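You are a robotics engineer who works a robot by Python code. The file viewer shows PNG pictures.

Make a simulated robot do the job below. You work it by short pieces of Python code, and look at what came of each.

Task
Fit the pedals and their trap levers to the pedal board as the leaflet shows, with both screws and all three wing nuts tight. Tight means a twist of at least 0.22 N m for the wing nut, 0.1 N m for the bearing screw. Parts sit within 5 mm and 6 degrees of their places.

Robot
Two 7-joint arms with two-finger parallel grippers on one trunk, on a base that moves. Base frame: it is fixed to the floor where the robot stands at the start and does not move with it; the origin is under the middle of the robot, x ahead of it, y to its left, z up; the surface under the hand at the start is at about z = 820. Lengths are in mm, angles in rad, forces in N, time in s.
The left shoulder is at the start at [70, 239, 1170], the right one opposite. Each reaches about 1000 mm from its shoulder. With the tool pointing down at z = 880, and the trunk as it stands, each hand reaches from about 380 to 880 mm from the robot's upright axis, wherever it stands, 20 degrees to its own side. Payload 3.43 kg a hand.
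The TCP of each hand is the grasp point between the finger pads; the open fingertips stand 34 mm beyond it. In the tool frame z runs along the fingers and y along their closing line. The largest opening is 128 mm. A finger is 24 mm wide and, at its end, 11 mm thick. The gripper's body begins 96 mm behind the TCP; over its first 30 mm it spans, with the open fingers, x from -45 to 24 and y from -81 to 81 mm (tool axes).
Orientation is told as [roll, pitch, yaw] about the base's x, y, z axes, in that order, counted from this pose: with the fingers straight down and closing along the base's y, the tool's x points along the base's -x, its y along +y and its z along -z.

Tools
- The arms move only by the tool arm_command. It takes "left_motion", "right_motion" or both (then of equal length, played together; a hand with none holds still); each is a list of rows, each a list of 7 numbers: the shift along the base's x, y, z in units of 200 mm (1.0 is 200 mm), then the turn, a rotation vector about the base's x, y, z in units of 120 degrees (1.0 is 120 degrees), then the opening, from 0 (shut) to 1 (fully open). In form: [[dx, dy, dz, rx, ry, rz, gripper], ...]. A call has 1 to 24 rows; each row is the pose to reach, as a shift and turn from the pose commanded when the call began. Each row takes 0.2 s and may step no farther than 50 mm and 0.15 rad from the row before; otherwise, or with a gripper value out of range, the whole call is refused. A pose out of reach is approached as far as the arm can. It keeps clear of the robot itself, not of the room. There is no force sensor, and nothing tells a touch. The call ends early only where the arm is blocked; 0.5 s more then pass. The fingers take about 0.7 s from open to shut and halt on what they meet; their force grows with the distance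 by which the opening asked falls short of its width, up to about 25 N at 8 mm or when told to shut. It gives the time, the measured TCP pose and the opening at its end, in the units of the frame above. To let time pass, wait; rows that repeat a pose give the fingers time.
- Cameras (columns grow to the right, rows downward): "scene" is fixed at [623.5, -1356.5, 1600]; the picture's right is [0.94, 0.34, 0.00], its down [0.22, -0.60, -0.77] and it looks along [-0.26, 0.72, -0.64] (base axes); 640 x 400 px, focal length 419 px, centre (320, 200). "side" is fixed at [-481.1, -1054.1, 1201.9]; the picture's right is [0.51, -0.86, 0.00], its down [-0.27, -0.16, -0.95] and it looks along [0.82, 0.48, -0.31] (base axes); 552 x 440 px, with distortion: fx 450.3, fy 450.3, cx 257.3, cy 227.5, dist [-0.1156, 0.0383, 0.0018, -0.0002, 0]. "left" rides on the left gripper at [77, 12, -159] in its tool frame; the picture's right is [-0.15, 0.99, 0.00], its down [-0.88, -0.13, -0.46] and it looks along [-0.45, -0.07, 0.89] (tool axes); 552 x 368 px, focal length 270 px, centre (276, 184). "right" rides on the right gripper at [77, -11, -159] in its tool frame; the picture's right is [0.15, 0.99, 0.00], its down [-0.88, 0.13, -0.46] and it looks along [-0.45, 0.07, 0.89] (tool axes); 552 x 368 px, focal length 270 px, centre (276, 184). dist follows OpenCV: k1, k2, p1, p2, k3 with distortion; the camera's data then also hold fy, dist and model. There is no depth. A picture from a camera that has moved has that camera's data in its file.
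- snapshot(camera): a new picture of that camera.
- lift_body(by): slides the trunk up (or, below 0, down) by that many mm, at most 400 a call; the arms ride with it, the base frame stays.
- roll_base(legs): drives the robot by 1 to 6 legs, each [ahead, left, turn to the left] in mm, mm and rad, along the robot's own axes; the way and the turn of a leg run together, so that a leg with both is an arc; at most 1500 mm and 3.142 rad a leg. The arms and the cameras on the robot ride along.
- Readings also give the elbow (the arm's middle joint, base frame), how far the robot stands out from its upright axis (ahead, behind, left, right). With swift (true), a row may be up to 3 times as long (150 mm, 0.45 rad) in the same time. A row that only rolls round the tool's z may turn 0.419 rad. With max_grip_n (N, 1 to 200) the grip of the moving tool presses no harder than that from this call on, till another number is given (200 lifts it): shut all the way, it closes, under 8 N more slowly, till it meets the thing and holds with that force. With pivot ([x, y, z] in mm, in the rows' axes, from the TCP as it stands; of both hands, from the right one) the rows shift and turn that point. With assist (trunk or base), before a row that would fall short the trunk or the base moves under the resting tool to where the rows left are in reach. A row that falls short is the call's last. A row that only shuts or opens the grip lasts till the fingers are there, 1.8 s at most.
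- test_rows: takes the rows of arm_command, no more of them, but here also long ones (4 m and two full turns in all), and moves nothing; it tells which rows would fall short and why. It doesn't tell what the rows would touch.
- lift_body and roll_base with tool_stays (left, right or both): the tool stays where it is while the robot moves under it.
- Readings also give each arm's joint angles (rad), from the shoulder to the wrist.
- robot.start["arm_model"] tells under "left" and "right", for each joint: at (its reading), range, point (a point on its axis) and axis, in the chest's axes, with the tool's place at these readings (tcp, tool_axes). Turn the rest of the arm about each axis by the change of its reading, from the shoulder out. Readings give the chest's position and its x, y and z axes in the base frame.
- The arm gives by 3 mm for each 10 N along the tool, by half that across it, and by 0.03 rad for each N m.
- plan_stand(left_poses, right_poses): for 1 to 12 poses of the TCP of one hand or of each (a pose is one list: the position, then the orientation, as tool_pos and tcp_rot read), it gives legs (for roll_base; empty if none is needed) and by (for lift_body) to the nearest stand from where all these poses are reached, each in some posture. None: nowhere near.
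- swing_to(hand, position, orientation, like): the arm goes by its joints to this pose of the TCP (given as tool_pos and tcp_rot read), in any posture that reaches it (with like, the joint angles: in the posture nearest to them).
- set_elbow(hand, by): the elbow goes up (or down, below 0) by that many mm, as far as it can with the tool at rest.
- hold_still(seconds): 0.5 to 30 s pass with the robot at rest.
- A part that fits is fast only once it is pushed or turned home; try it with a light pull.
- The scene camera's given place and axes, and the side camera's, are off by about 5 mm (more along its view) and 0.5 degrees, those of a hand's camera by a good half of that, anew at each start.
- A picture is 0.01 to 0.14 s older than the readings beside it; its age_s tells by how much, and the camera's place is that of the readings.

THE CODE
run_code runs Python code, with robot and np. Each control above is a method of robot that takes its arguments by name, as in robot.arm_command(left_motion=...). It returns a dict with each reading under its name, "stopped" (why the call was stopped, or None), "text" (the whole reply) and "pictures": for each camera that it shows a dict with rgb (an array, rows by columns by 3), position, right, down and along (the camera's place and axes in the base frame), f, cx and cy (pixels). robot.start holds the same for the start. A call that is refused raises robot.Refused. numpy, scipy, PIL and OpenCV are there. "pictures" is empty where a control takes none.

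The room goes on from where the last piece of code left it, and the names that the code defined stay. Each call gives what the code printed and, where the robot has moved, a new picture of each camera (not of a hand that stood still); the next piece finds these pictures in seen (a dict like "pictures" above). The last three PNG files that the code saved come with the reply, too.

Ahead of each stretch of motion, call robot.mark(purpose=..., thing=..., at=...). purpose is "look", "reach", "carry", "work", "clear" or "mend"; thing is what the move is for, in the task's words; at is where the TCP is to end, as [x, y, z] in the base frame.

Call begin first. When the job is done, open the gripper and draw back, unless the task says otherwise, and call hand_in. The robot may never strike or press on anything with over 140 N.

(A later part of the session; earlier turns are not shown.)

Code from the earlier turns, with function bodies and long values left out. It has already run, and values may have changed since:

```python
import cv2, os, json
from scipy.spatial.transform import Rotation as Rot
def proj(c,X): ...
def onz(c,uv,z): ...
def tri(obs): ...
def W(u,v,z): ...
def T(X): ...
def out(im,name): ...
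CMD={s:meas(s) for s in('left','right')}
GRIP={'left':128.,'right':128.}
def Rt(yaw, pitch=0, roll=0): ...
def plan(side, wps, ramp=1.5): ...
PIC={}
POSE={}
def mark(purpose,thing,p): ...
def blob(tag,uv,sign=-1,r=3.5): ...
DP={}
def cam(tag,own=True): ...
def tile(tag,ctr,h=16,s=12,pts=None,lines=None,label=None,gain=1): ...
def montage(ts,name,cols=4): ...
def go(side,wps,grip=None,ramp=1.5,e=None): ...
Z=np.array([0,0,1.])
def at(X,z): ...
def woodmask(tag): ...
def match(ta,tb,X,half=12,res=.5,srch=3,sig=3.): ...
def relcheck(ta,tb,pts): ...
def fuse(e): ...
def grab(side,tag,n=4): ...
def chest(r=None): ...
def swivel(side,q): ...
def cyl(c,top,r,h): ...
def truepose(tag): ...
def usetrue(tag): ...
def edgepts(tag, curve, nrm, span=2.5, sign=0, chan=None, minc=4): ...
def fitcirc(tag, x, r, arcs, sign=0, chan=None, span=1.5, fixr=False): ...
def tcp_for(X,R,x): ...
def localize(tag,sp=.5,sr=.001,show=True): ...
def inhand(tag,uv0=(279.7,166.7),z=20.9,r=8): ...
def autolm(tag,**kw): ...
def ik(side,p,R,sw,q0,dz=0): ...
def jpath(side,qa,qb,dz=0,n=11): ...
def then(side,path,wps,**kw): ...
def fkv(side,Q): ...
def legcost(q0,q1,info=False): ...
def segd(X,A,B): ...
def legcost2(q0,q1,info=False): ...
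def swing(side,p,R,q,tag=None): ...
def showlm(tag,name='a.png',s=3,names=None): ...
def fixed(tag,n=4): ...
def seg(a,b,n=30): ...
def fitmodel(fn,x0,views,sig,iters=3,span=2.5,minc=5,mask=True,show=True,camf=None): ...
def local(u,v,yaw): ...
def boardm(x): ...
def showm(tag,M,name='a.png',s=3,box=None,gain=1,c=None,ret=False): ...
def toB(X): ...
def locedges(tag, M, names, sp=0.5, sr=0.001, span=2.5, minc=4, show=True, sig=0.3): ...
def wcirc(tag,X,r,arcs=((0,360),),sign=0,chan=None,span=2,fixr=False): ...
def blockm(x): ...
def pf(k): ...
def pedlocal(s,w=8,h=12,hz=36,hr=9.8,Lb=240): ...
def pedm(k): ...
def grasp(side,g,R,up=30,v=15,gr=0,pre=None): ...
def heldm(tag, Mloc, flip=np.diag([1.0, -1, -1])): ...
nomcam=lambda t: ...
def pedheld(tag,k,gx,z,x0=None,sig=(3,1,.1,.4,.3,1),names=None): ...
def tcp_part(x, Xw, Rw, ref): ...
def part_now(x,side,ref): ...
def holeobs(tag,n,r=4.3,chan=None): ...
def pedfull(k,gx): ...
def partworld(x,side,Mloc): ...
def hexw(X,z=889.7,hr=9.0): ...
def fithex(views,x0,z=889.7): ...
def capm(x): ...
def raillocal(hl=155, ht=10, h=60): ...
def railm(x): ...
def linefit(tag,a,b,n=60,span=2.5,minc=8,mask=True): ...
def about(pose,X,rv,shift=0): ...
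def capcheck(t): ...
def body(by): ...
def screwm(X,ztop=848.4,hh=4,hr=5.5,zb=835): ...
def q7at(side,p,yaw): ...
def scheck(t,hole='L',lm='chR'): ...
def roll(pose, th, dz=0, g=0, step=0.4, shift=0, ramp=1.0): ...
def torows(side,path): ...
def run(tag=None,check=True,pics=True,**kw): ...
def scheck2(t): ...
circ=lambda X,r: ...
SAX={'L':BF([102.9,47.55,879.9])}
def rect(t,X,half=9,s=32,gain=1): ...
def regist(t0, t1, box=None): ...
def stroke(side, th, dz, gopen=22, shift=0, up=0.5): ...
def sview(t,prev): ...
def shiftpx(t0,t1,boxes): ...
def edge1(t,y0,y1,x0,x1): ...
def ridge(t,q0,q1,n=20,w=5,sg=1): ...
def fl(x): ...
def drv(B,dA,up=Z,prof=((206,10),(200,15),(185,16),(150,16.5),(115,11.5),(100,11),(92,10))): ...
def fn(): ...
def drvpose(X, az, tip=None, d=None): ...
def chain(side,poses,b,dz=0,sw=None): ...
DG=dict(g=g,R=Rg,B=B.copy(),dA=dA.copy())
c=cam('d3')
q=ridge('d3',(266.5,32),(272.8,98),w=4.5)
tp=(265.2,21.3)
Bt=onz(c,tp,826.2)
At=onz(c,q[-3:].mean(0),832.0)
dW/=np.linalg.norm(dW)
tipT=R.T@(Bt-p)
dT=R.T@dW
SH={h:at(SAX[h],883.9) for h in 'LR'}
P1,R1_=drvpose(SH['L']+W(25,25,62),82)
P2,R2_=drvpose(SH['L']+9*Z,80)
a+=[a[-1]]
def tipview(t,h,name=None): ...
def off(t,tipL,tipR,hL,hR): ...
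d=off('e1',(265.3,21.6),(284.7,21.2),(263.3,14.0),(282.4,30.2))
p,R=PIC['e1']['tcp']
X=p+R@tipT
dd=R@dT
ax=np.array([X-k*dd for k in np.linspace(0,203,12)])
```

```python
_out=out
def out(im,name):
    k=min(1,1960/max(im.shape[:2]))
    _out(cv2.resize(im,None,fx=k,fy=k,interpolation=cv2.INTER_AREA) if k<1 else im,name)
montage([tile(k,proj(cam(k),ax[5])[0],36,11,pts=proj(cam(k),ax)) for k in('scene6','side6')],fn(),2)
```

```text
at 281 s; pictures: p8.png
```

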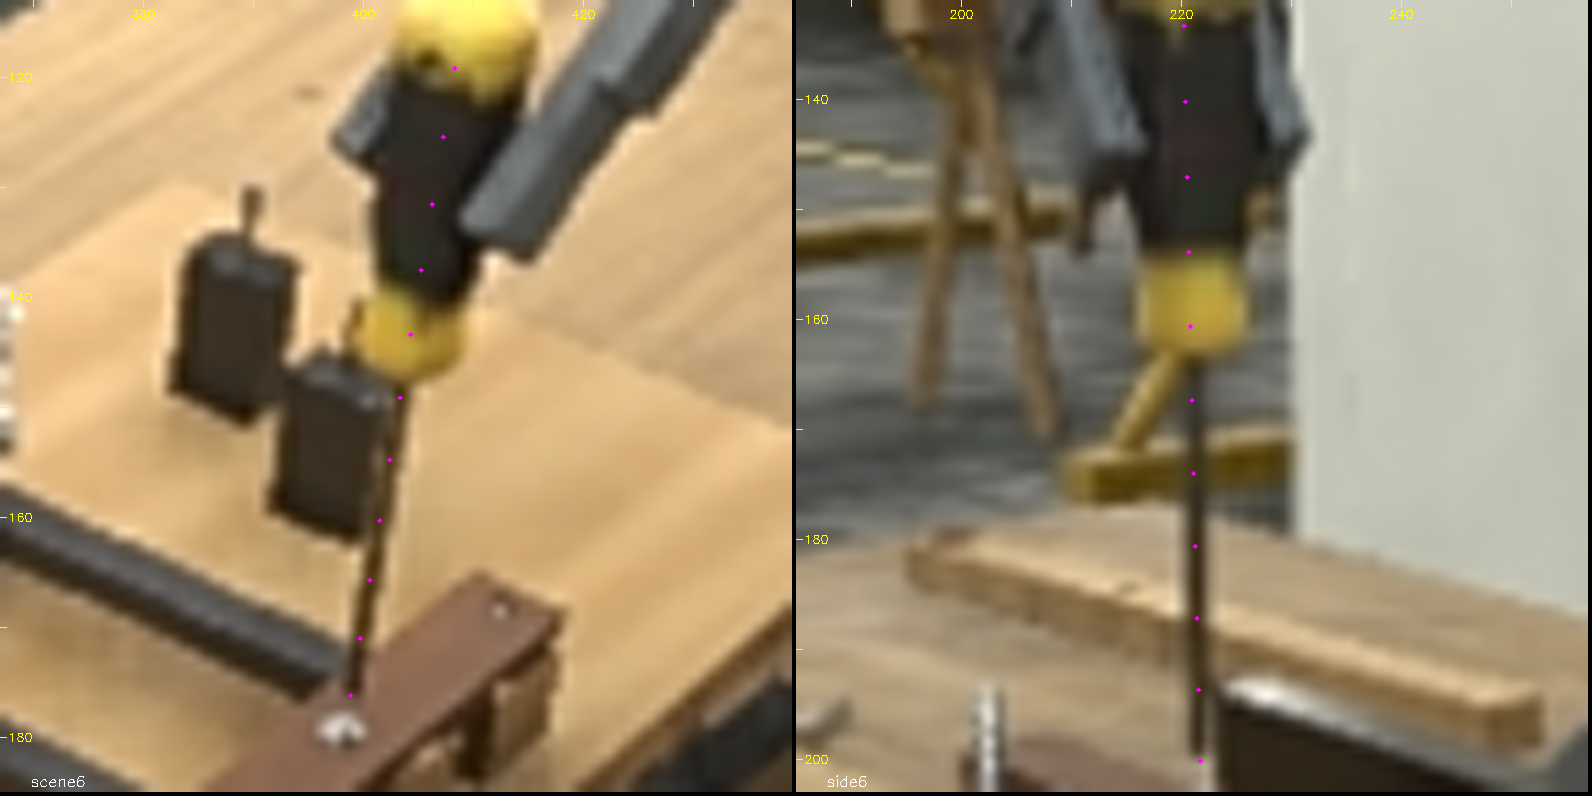

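```python
mark('work','bearing screw',POSE['left'][0]-12*Z)
pc,Rc=CMD['left']; dd=d.copy(); dd[2]=-9
run('e2',left=plan('left',[dict(p=pc+dd,v=4)],1.0)); grab('left','e2',8); grab('right','e2R',8); DP['e2R']=DP['w1']; tipview('e2','L')
```

```text
left tcp [617.01, -111.28, 1058.52] rot [-1.2, -41.28, -99.26] | err [0.4, 1.28, 1.44] [0.03, 0.05, -0.05] | grip 32.9 q [0.88, 0.91, -1.21, 2.33, -1.68, 1.05, 2.64] t 281.7
at 282 s; pictures: scene, left, side, p9.png
```

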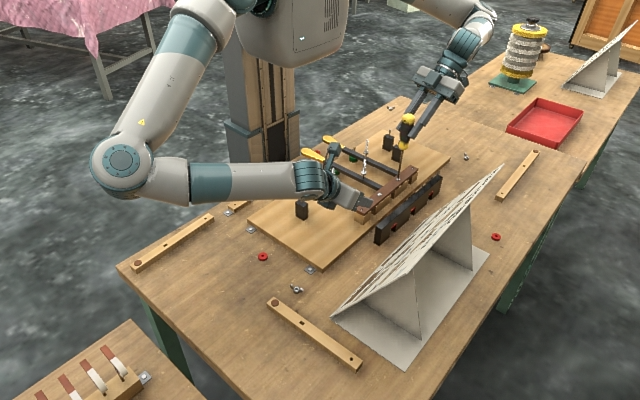

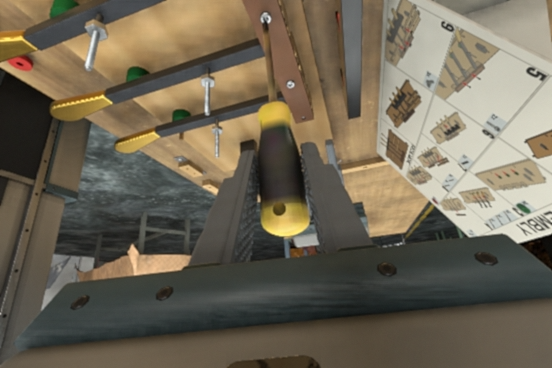

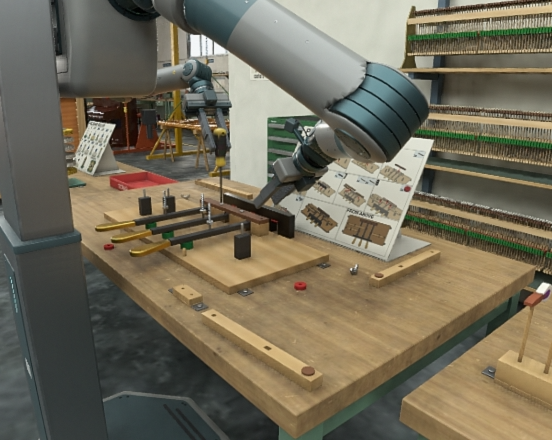

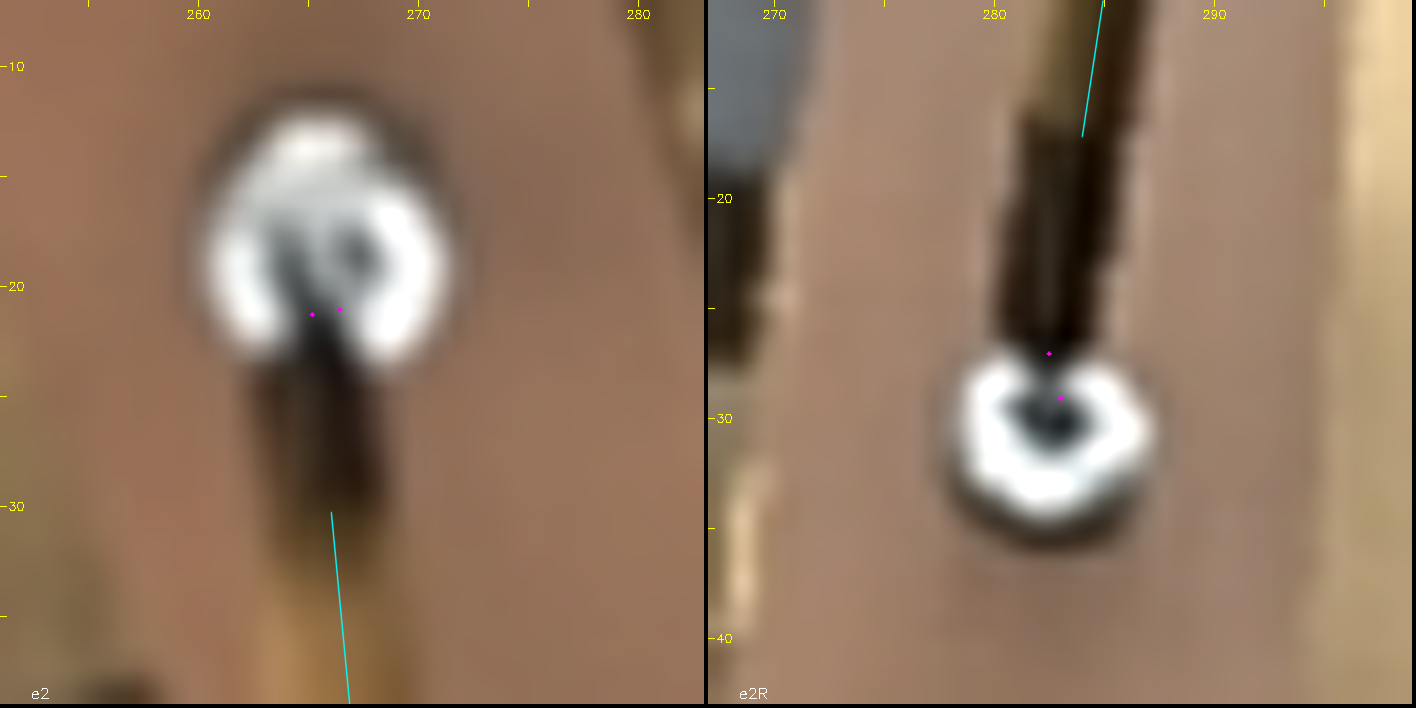

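```python
d=off('e2',(265.3,21.6),(282.3,27.8),(265.9,18.9),(282.7,30.3))
pc,Rc=CMD['left']; dd=d.copy(); dd[2]=-6.0
assert np.hypot(*dd[:2])<1.5
run('e3',left=plan('left',[dict(p=pc+dd*[1,1,.2],v=2,b=.5),dict(p=pc+dd,v=2)],1.0)); grab('left','e3',8); grab('right','e3R',8); DP['e3R']=DP['w1']; tipview('e3','L')
```

```text
tip [ 612.6 -130.5  884.9] [[-0.0, 0.0], [0.0, 0.0]] head [ 613.5 -130.4  881.8] [[-0.0, 0.0], [0.0, 0.0]] d [0.88, 0.14, -3.12] tip in tool [ 99.7   1.8 143.5]
left tcp [617.87, -111.0, 1054.89] rot [-1.11, -41.6, -99.29] | err [0.37, 1.42, 3.81] [-0.29, 0.04, -0.02] | grip 32.9 q [0.87, 0.91, -1.22, 2.32, -1.68, 1.04, 2.63] t 282.8
at 283 s; pictures: scene, left, side, p10.png
```

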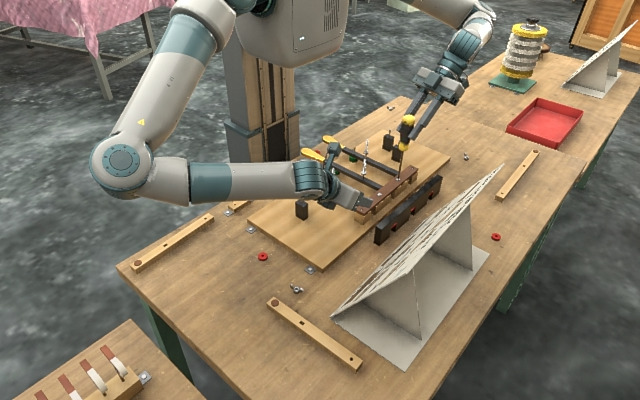

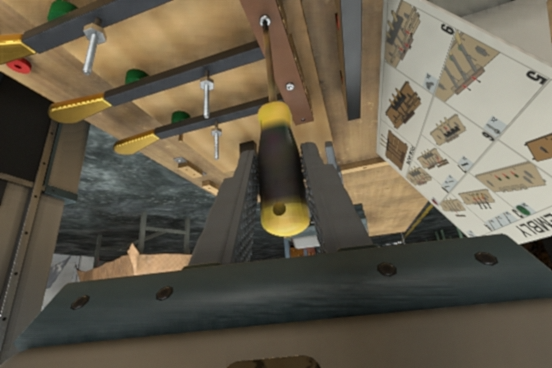

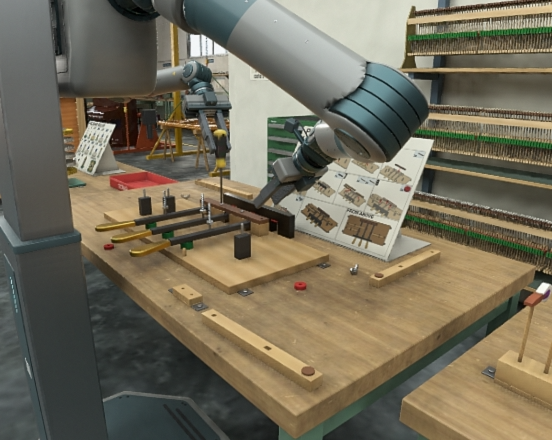

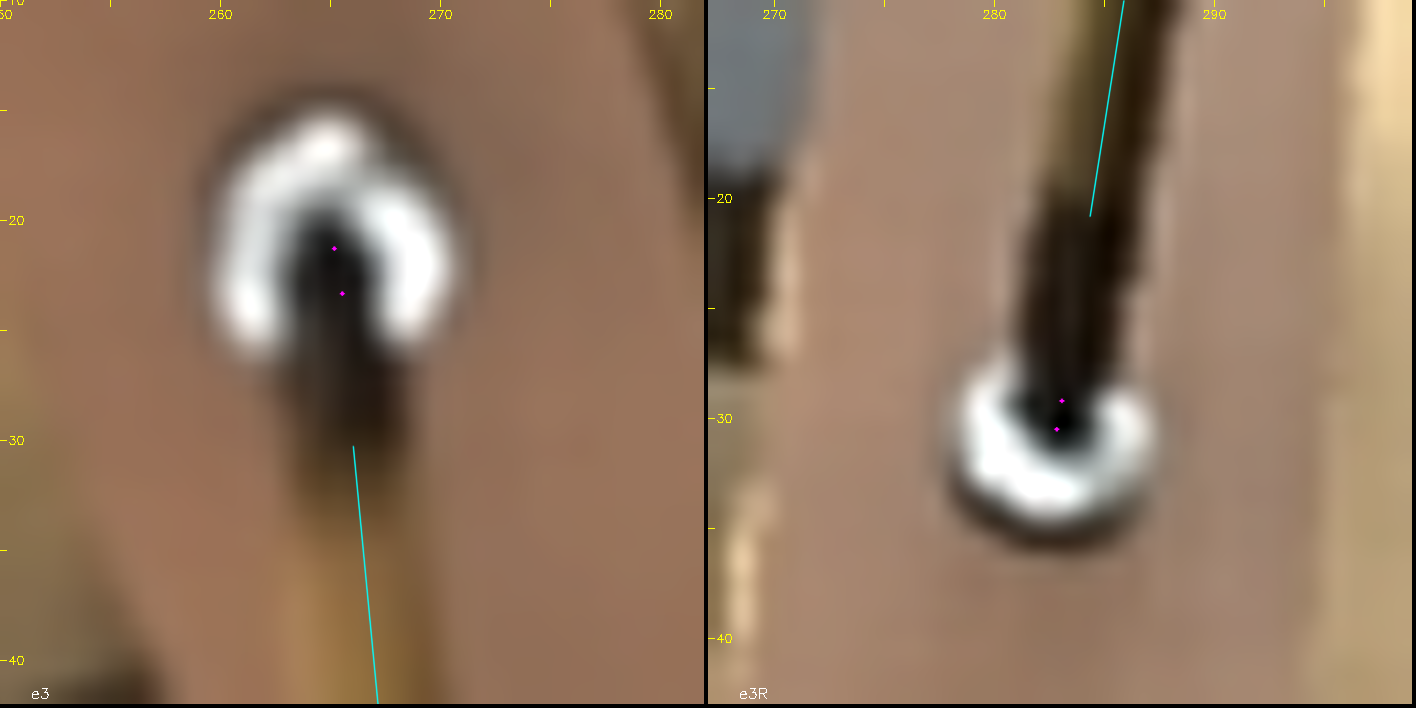

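```python
tipT=np.array([99.75,1.9,143.3])
def turn(deg,dz=0,step=.09):
    pc,Rc=CMD['left']; X=pc+Rc@tipT; th=np.radians(deg); n=int(np.ceil(abs(th)/step+1)); t=np.arange(1,n+1.); vm=1/(n-1)
    s=np.where(t>n-1,1.,vm*(t-.5)); o=[]
    for i,k in enumerate(s):
        p,R=about((pc,Rc),X,-th*k*Z,-dz*min(1,(i+1)/2)*Z); o.append((p,R,0))
    return o
def state(t):
    e=PIC[t]; p,R=e['tcp']; pc,Rc=e['cmd']
    lag=lambda R:np.degrees(T(Rot.from_matrix(R@Rc.T).as_rotvec())).round(2).tolist()
    print(t,'tip',np.round(T(p+R@tipT),1).tolist(),'tip err',np.round(T(p+R@tipT-pc-Rc@tipT),1).tolist(),'lag',lag(R),lag(e['raw'][1])[2],lag(e['pose'][1])[2],'grip',e['grip'],'hole',np.round(blob(t,(279.5,209),-1,7),2).tolist())
def dview(ts,h):
    o=[]
    for t in ts: o.append(tile(t,(265,22),12,16,gain=1.1))
    for t in ts: o.append(tile(t+'R',proj(cam(t+'R'),SH[h]+2*Z)[0],12,16,gain=1.1))
    for t in ts: o.append(tile(t,(283,200),48,4,gain=1.3))
    montage(o,fn(),len(ts))
def snap(t): grab('left',t,8); grab('right',t+'R',8); DP[t+'R']=DP['w1']
run('e4',left=turn(45,dz=1.8)); snap('e4')
for t in('e2','e3','e4'): state(t)
dview(['e2','e3','e4'],'L')
```

```text
left tcp [630.71, -120.85, 1053.73] rot [-1.23, -41.78, -143.43] | err [0.79, 0.07, 4.46] [-0.22, 0.43, 0.76] | grip 32.9 q [1.03, 0.65, -1.28, 1.96, -1.28, 1.48, 1.86] t 285.2
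e2 tip [612.8, -130.4, 885.0] tip err [0.2, 1.4, 1.4] lag [0.03, 0.05, -0.05] -0.07 -0.03 grip 32.9 hole [279.16, 208.61]
e3 tip [613.7, -131.1, 881.5] tip err [0.3, 0.5, 3.9] lag [-0.29, 0.04, -0.02] -0.03 -0.01 grip 32.9 hole [279.11, 209.1]
e4 tip [613.1, -132.5, 880.4] tip err [-0.4, -0.8, 4.6] lag [-0.22, 0.43, 0.76] 0.7 0.83 grip 32.9 hole [279.19, 209.77]
at 285 s; pictures: scene, left, side, p11.png
```

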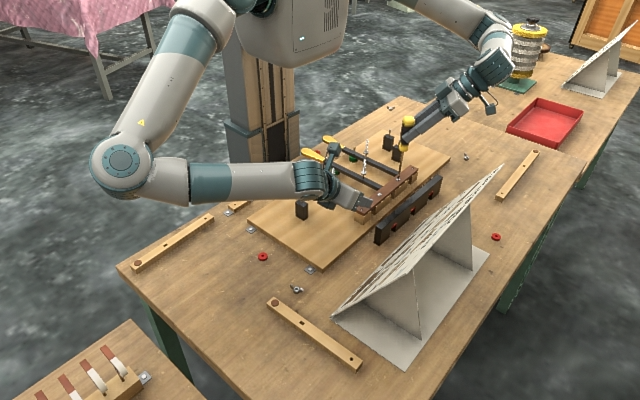

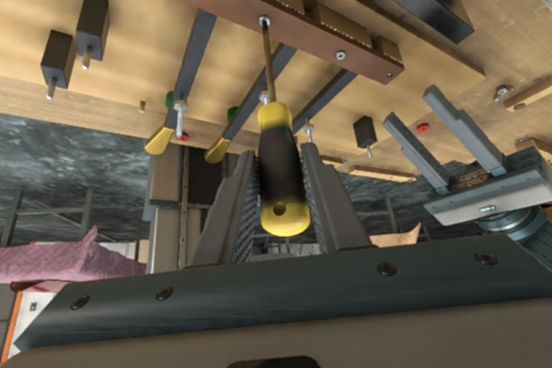

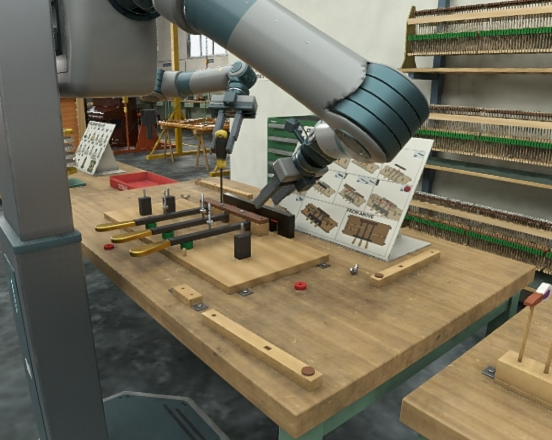

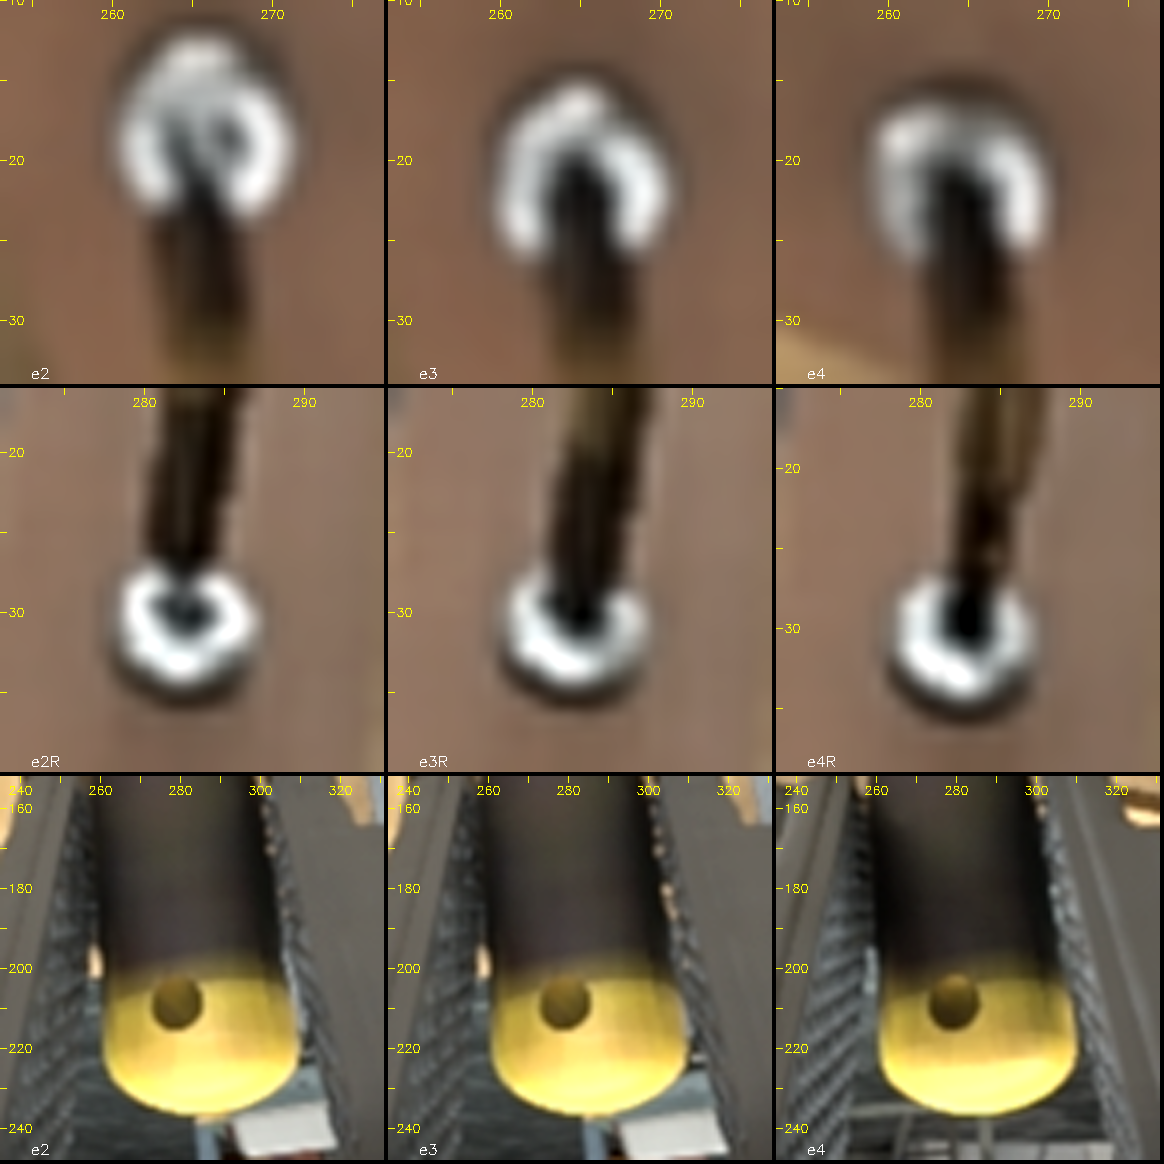

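```python
pc,Rc=CMD['left']; X=pc+Rc@tipT
p1,R1_=about((pc,Rc),X,np.radians(1.5)*Z,3.5*Z)
E_D=(PIC['e2']['tcp'][0]+PIC['e2']['tcp'][1]@tipT-PIC['e2']['cmd'][0]-PIC['e2']['cmd'][1]@tipT)*.7
SH={'L':W(613.5,-130.8,882.9),'R':at(SAX['R'],882.9)}
P2,R2_=drvpose(SH['R']+5.5*Z-E_D,70); Pm,Rm=drvpose(SH['R']+W(0,15,22)-E_D,66)
mark('carry','screwdriver',P2)
a=[(p1,R1_,0)]
c0,g0=CMD['left'],GRIP['left']; CMD['left']=(p1,R1_)
a+=plan('left',[dict(p=p1+22*Z,R=R1_,v=12,b=10),dict(p=Pm,R=Rm,v=30,b=12),dict(p=P2,R=R2_,v=10)],1.2); CMD['left']=c0
a+=[a[-1]]
run('f1',left=a); snap('f1'); state('f1'); tipview('f1','R')
montage([rect(k,at(SAX['L'],882.5),s=24) for k in('w1','f1R')],fn(),2)
```

```text
left tcp [623.5, -209.23, 1060.49] rot [-1.09, -41.38, -109.33] | err [1.12, 0.07, -0.4] [-0.08, 0.0, -0.05] | grip 32.9 q [0.97, 0.62, -1.29, 2.2, -1.68, 1.13, 2.64] t 287.7
f1 tip [616.1, -227.7, 887.0] tip err [1.1, -0.2, -0.4] lag [-0.08, 0.0, -0.05] -0.04 -0.06 grip 32.9 hole [279.15, 208.79]
at 288 s; pictures: scene, left, side, p12.png, p13.png
```

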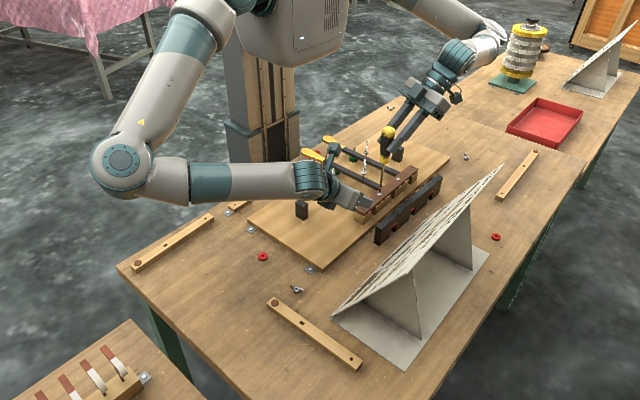

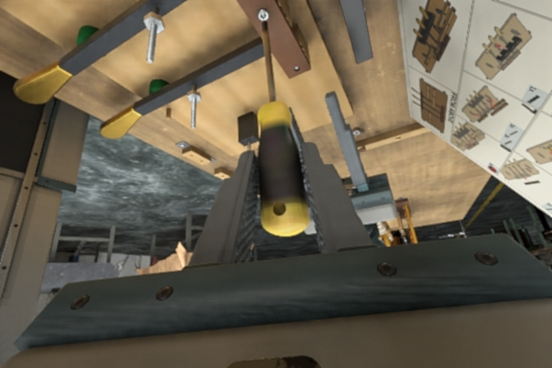

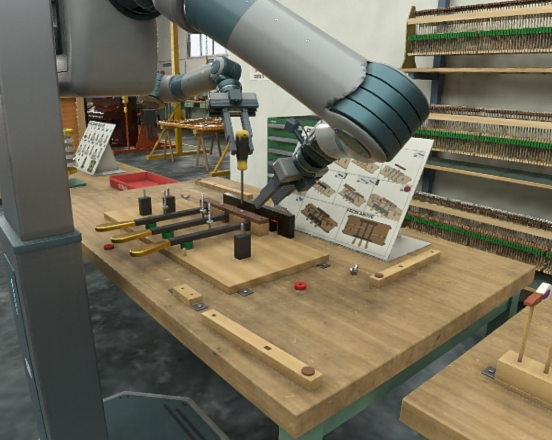

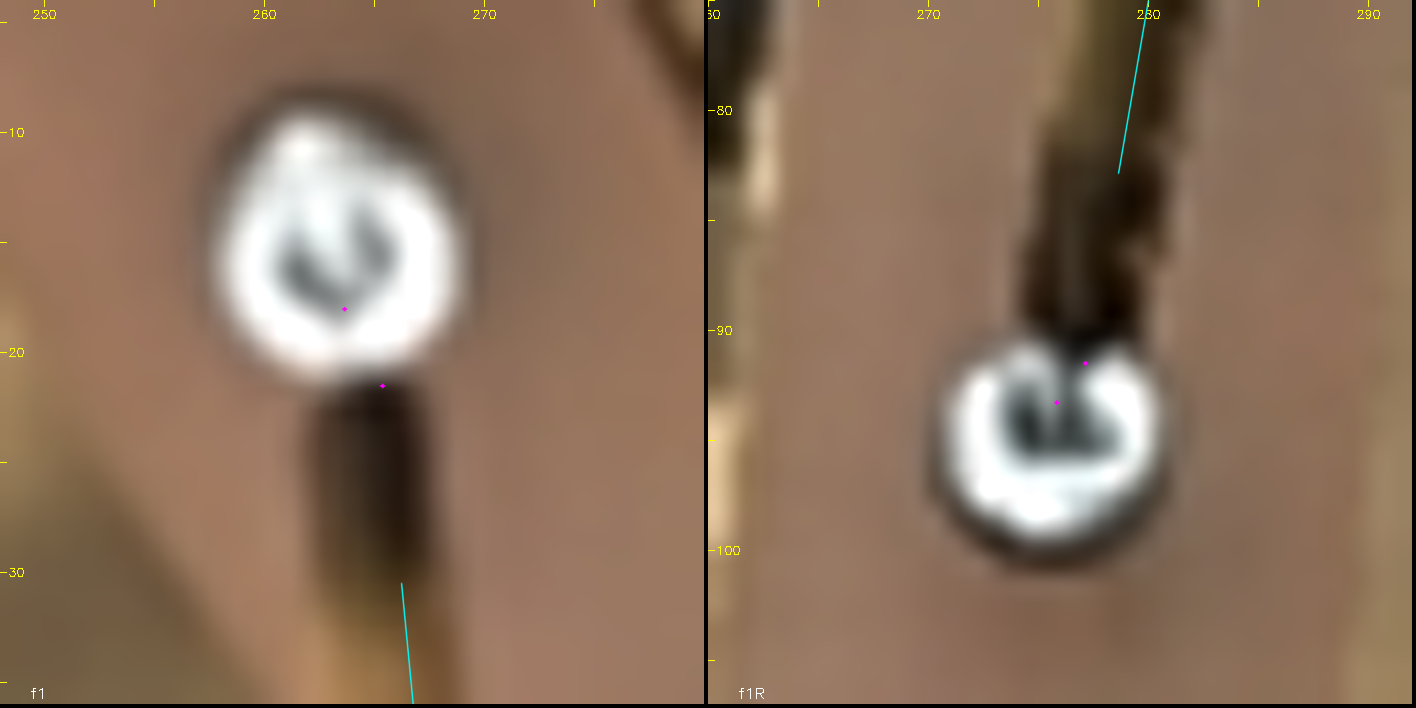

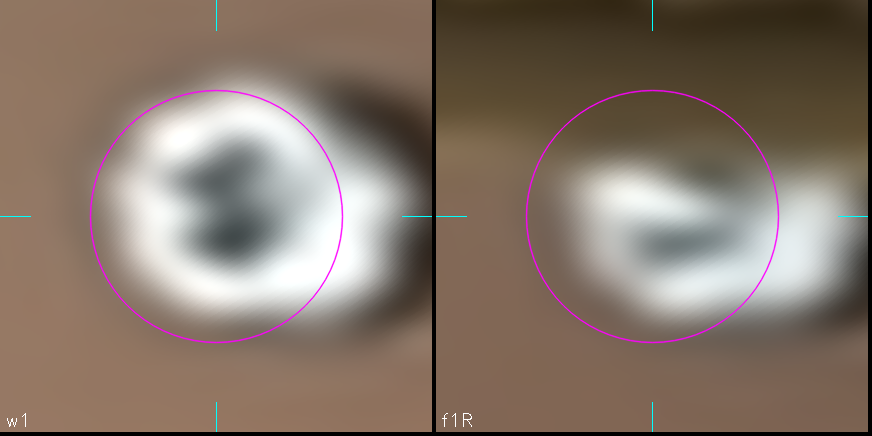

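```python
d=off('f1',(264.7,21.9),(276.9,90.7),(263.3,16.2),(275.6,94.5))
mark('work','bearing screw',POSE['left'][0]-6*Z)
pc,Rc=CMD['left']; dd=d.copy(); dd[2]=d[2]-2.2
assert np.hypot(*dd[:2])<2 and -9<dd[2]<-5
run('f2',left=plan('left',[dict(p=pc+dd*[1,1,.3],v=2,b=.5),dict(p=pc+dd,v=2)],1.0)); snap('f2'); state('f2'); tipview('f2','R')
```

```text
tip [ 615.7 -227.3  887.6] [[0.1, -0.0], [-0.1, -0.0]] head [ 615.1 -226.3  880.7] [[0.0, -0.0], [-0.0, -0.0]] d [-0.54, 1.02, -6.94] tip in tool [ 99.5   1.3 142.7]
Traceback (most recent call last):
  File "code136", line 4, in <module>
    assert np.hypot(*dd[:2])<2 and -9<dd[2]<-5
           ^^^^^^^^^^^^^^^^^^^^^^^^^^^^^^^^^^^
AssertionError
at 288 s; pictures: none, as the robot has not moved
```

```python
dd=d*[.85,.85,0]; dd[2]=-8.6
run('f2',left=plan('left',[dict(p=pc+dd*[1,1,.3],v=2,b=.5),dict(p=pc+dd,v=2)],1.0)); snap('f2'); state('f2'); tipview('f2','R')
```

```text
left tcp [623.12, -207.83, 1054.88] rot [-1.0, -41.58, -109.3] | err [1.2, 0.6, 2.59] [-0.29, 0.0, 0.04] | grip 32.9 q [0.96, 0.63, -1.3, 2.19, -1.68, 1.12, 2.62] t 289.0
f2 tip [615.8, -227.0, 881.5] tip err [1.2, -0.3, 2.7] lag [-0.29, 0.0, 0.04] 0.05 0.04 grip 32.9 hole [279.17, 208.62]
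at 289 s; pictures: scene, left, side, p14.png
```

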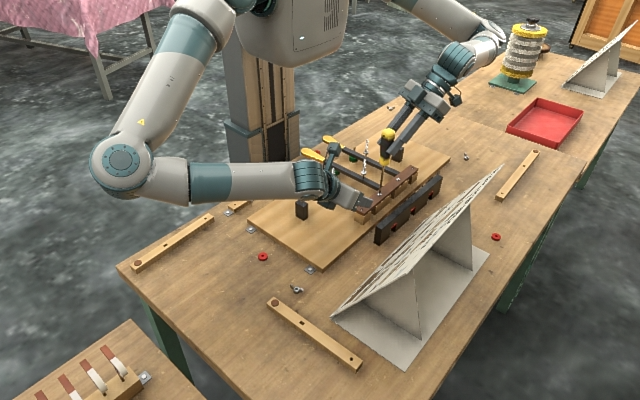

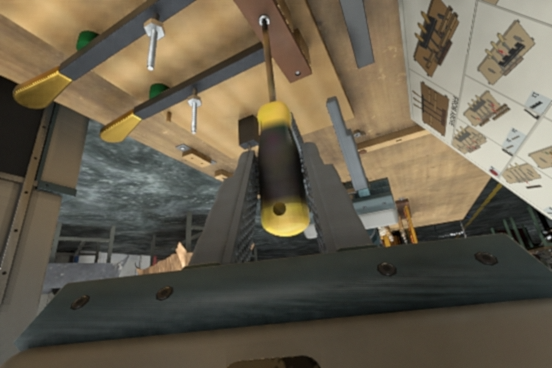

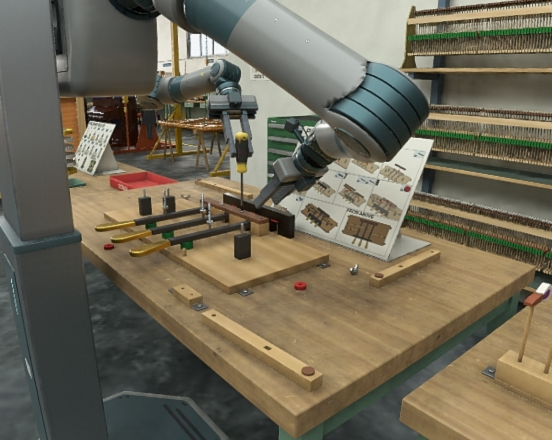

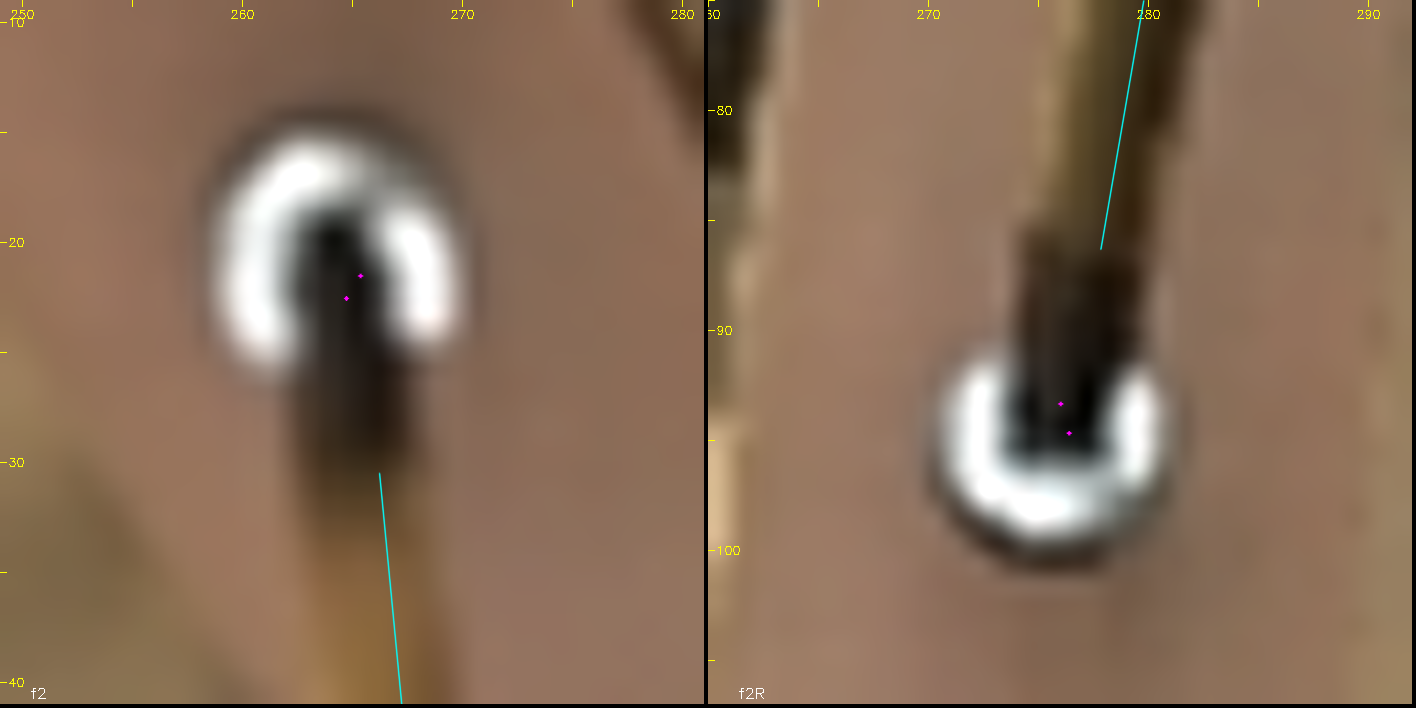

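```python
run('f3',left=turn(45,dz=1.4)); snap('f3')
for t in('f1','f2','f3'): state(t)
dview(['f1','f2','f3'],'R')
```

```text
left tcp [634.44, -219.7, 1053.95] rot [-1.41, -41.75, -153.18] | err [1.77, -0.73, 3.06] [-0.01, 0.49, 0.89] | grip 32.6 q [1.09, 0.38, -1.36, 1.8, -1.29, 1.52, 1.83] t 291.5
f1 tip [616.1, -227.7, 887.0] tip err [1.1, -0.2, -0.4] lag [-0.08, 0.0, -0.05] -0.04 -0.06 grip 32.9 hole [279.15, 208.79]
f2 tip [615.8, -227.0, 881.5] tip err [1.2, -0.3, 2.7] lag [-0.29, 0.0, 0.04] 0.05 0.04 grip 32.9 hole [279.17, 208.62]
f3 tip [615.0, -227.7, 880.6] tip err [0.4, -1.0, 3.2] lag [-0.01, 0.49, 0.89] 0.91 0.86 grip 32.6 hole [279.28, 209.32]
at 291 s; pictures: scene, left, side, p15.png
```

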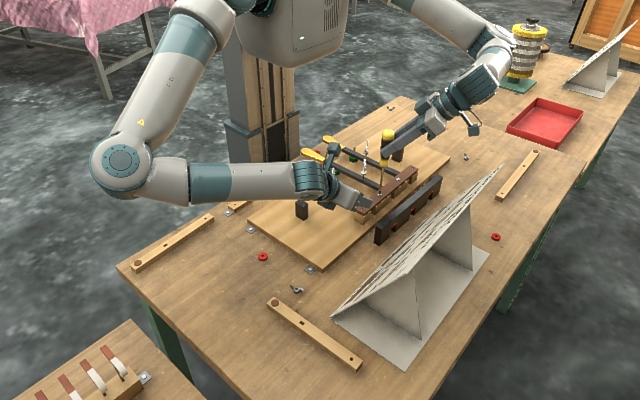

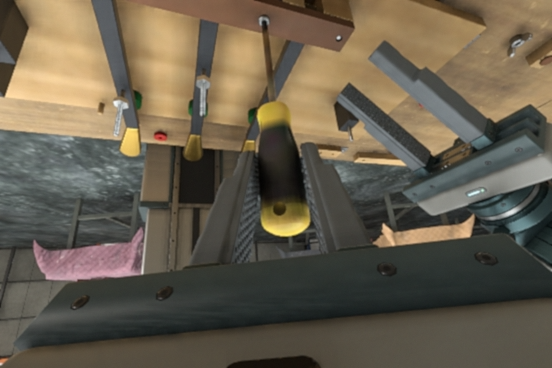

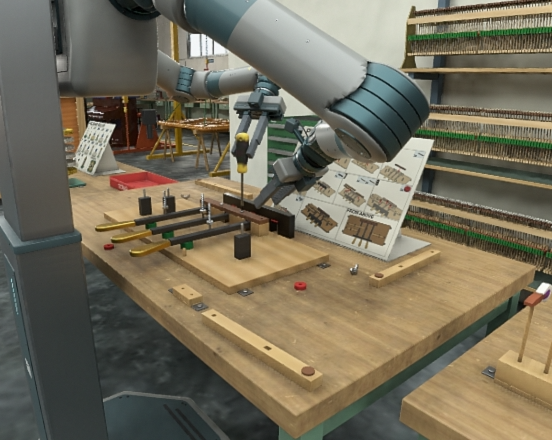

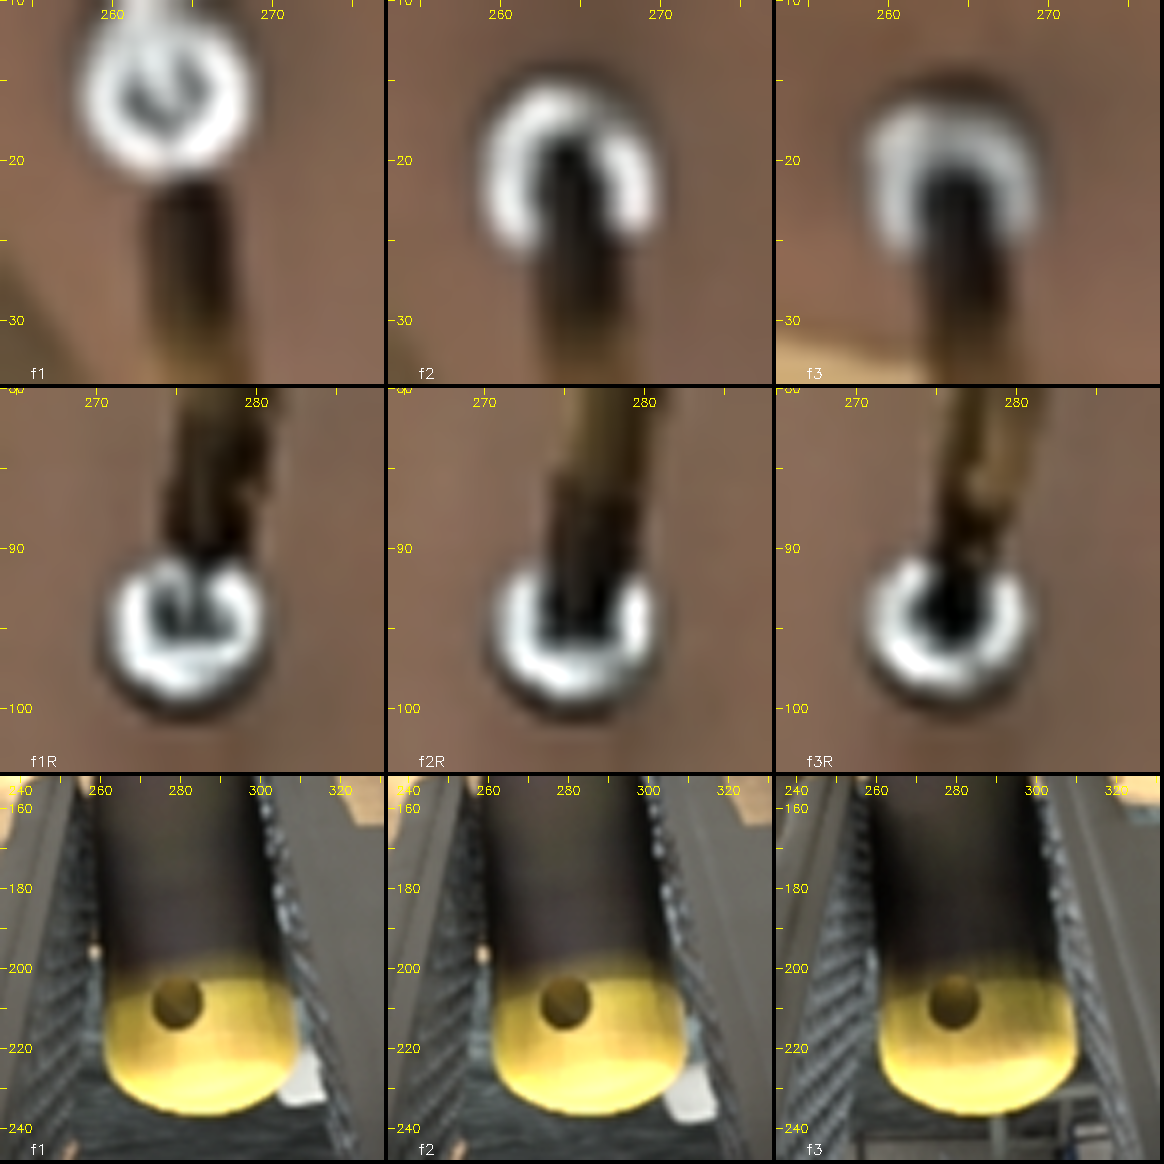

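```python
pc,Rc=CMD['left']; X=pc+Rc@tipT
p1,R1_=about((pc,Rc),X,np.radians(1.5)*Z,3.5*Z); pd,Rd=PIC['d3']['cmd']
mark('carry','screwdriver',DG['held'][0])
a=[(p1,R1_,0)]; c0=CMD['left']; CMD['left']=(p1,R1_)
Pm,Rm=drvpose(SH['R']+W(25,70,62),45)
a+=plan('left',[dict(p=p1+30*Z,R=R1_,v=14,b=14),dict(p=Pm,R=Rm,b=35),dict(p=W(775,20,1090),R=Rt(262,0,-5),b=60),dict(p=W(895,70,985),R=Rt(268,0,32),b=50),dict(p=pd+W(0,4,45),R=Rd,v=35,b=20),dict(p=pd+8*Z,v=16,b=3),dict(p=pd+0.5*Z,v=6)],1.2); CMD['left']=c0
print(len(a),[T(p_+R_@tipT).round().tolist() for p_,R_,g_ in a[::2]])
run('g1',left=a); grab('right','g1R',8); DP['g1R']=DP['w1']
montage([tile(k,proj(cam(k),SH[h])[0],9,24) for h in 'LR' for k in('w1','g1R')],fn(),4)
```

```text
24 [[615.0, -227.0, 881.0], [615.0, -227.0, 900.0], [629.0, -187.0, 930.0], [668.0, -117.0, 939.0], [719.0, -35.0, 934.0], [764.0, 47.0, 934.0], [805.0, 120.0, 930.0], [852.0, 181.0, 920.0], [894.0, 224.0, 913.0], [914.0, 233.0, 882.0], [920.0, 230.0, 849.0], [920.0, 228.0, 826.0]]
left tcp [923.85, 56.59, 854.62] rot [-0.14, 45.12, -88.18] | err [-0.28, 0.38, 0.21] [0.02, 0.08, -0.17] | grip 32.6 q [1.12, 0.11, -1.81, 0.73, -2.24, 1.63, 2.45] t 296.6
at 297 s; pictures: scene, left, side, p16.png
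```

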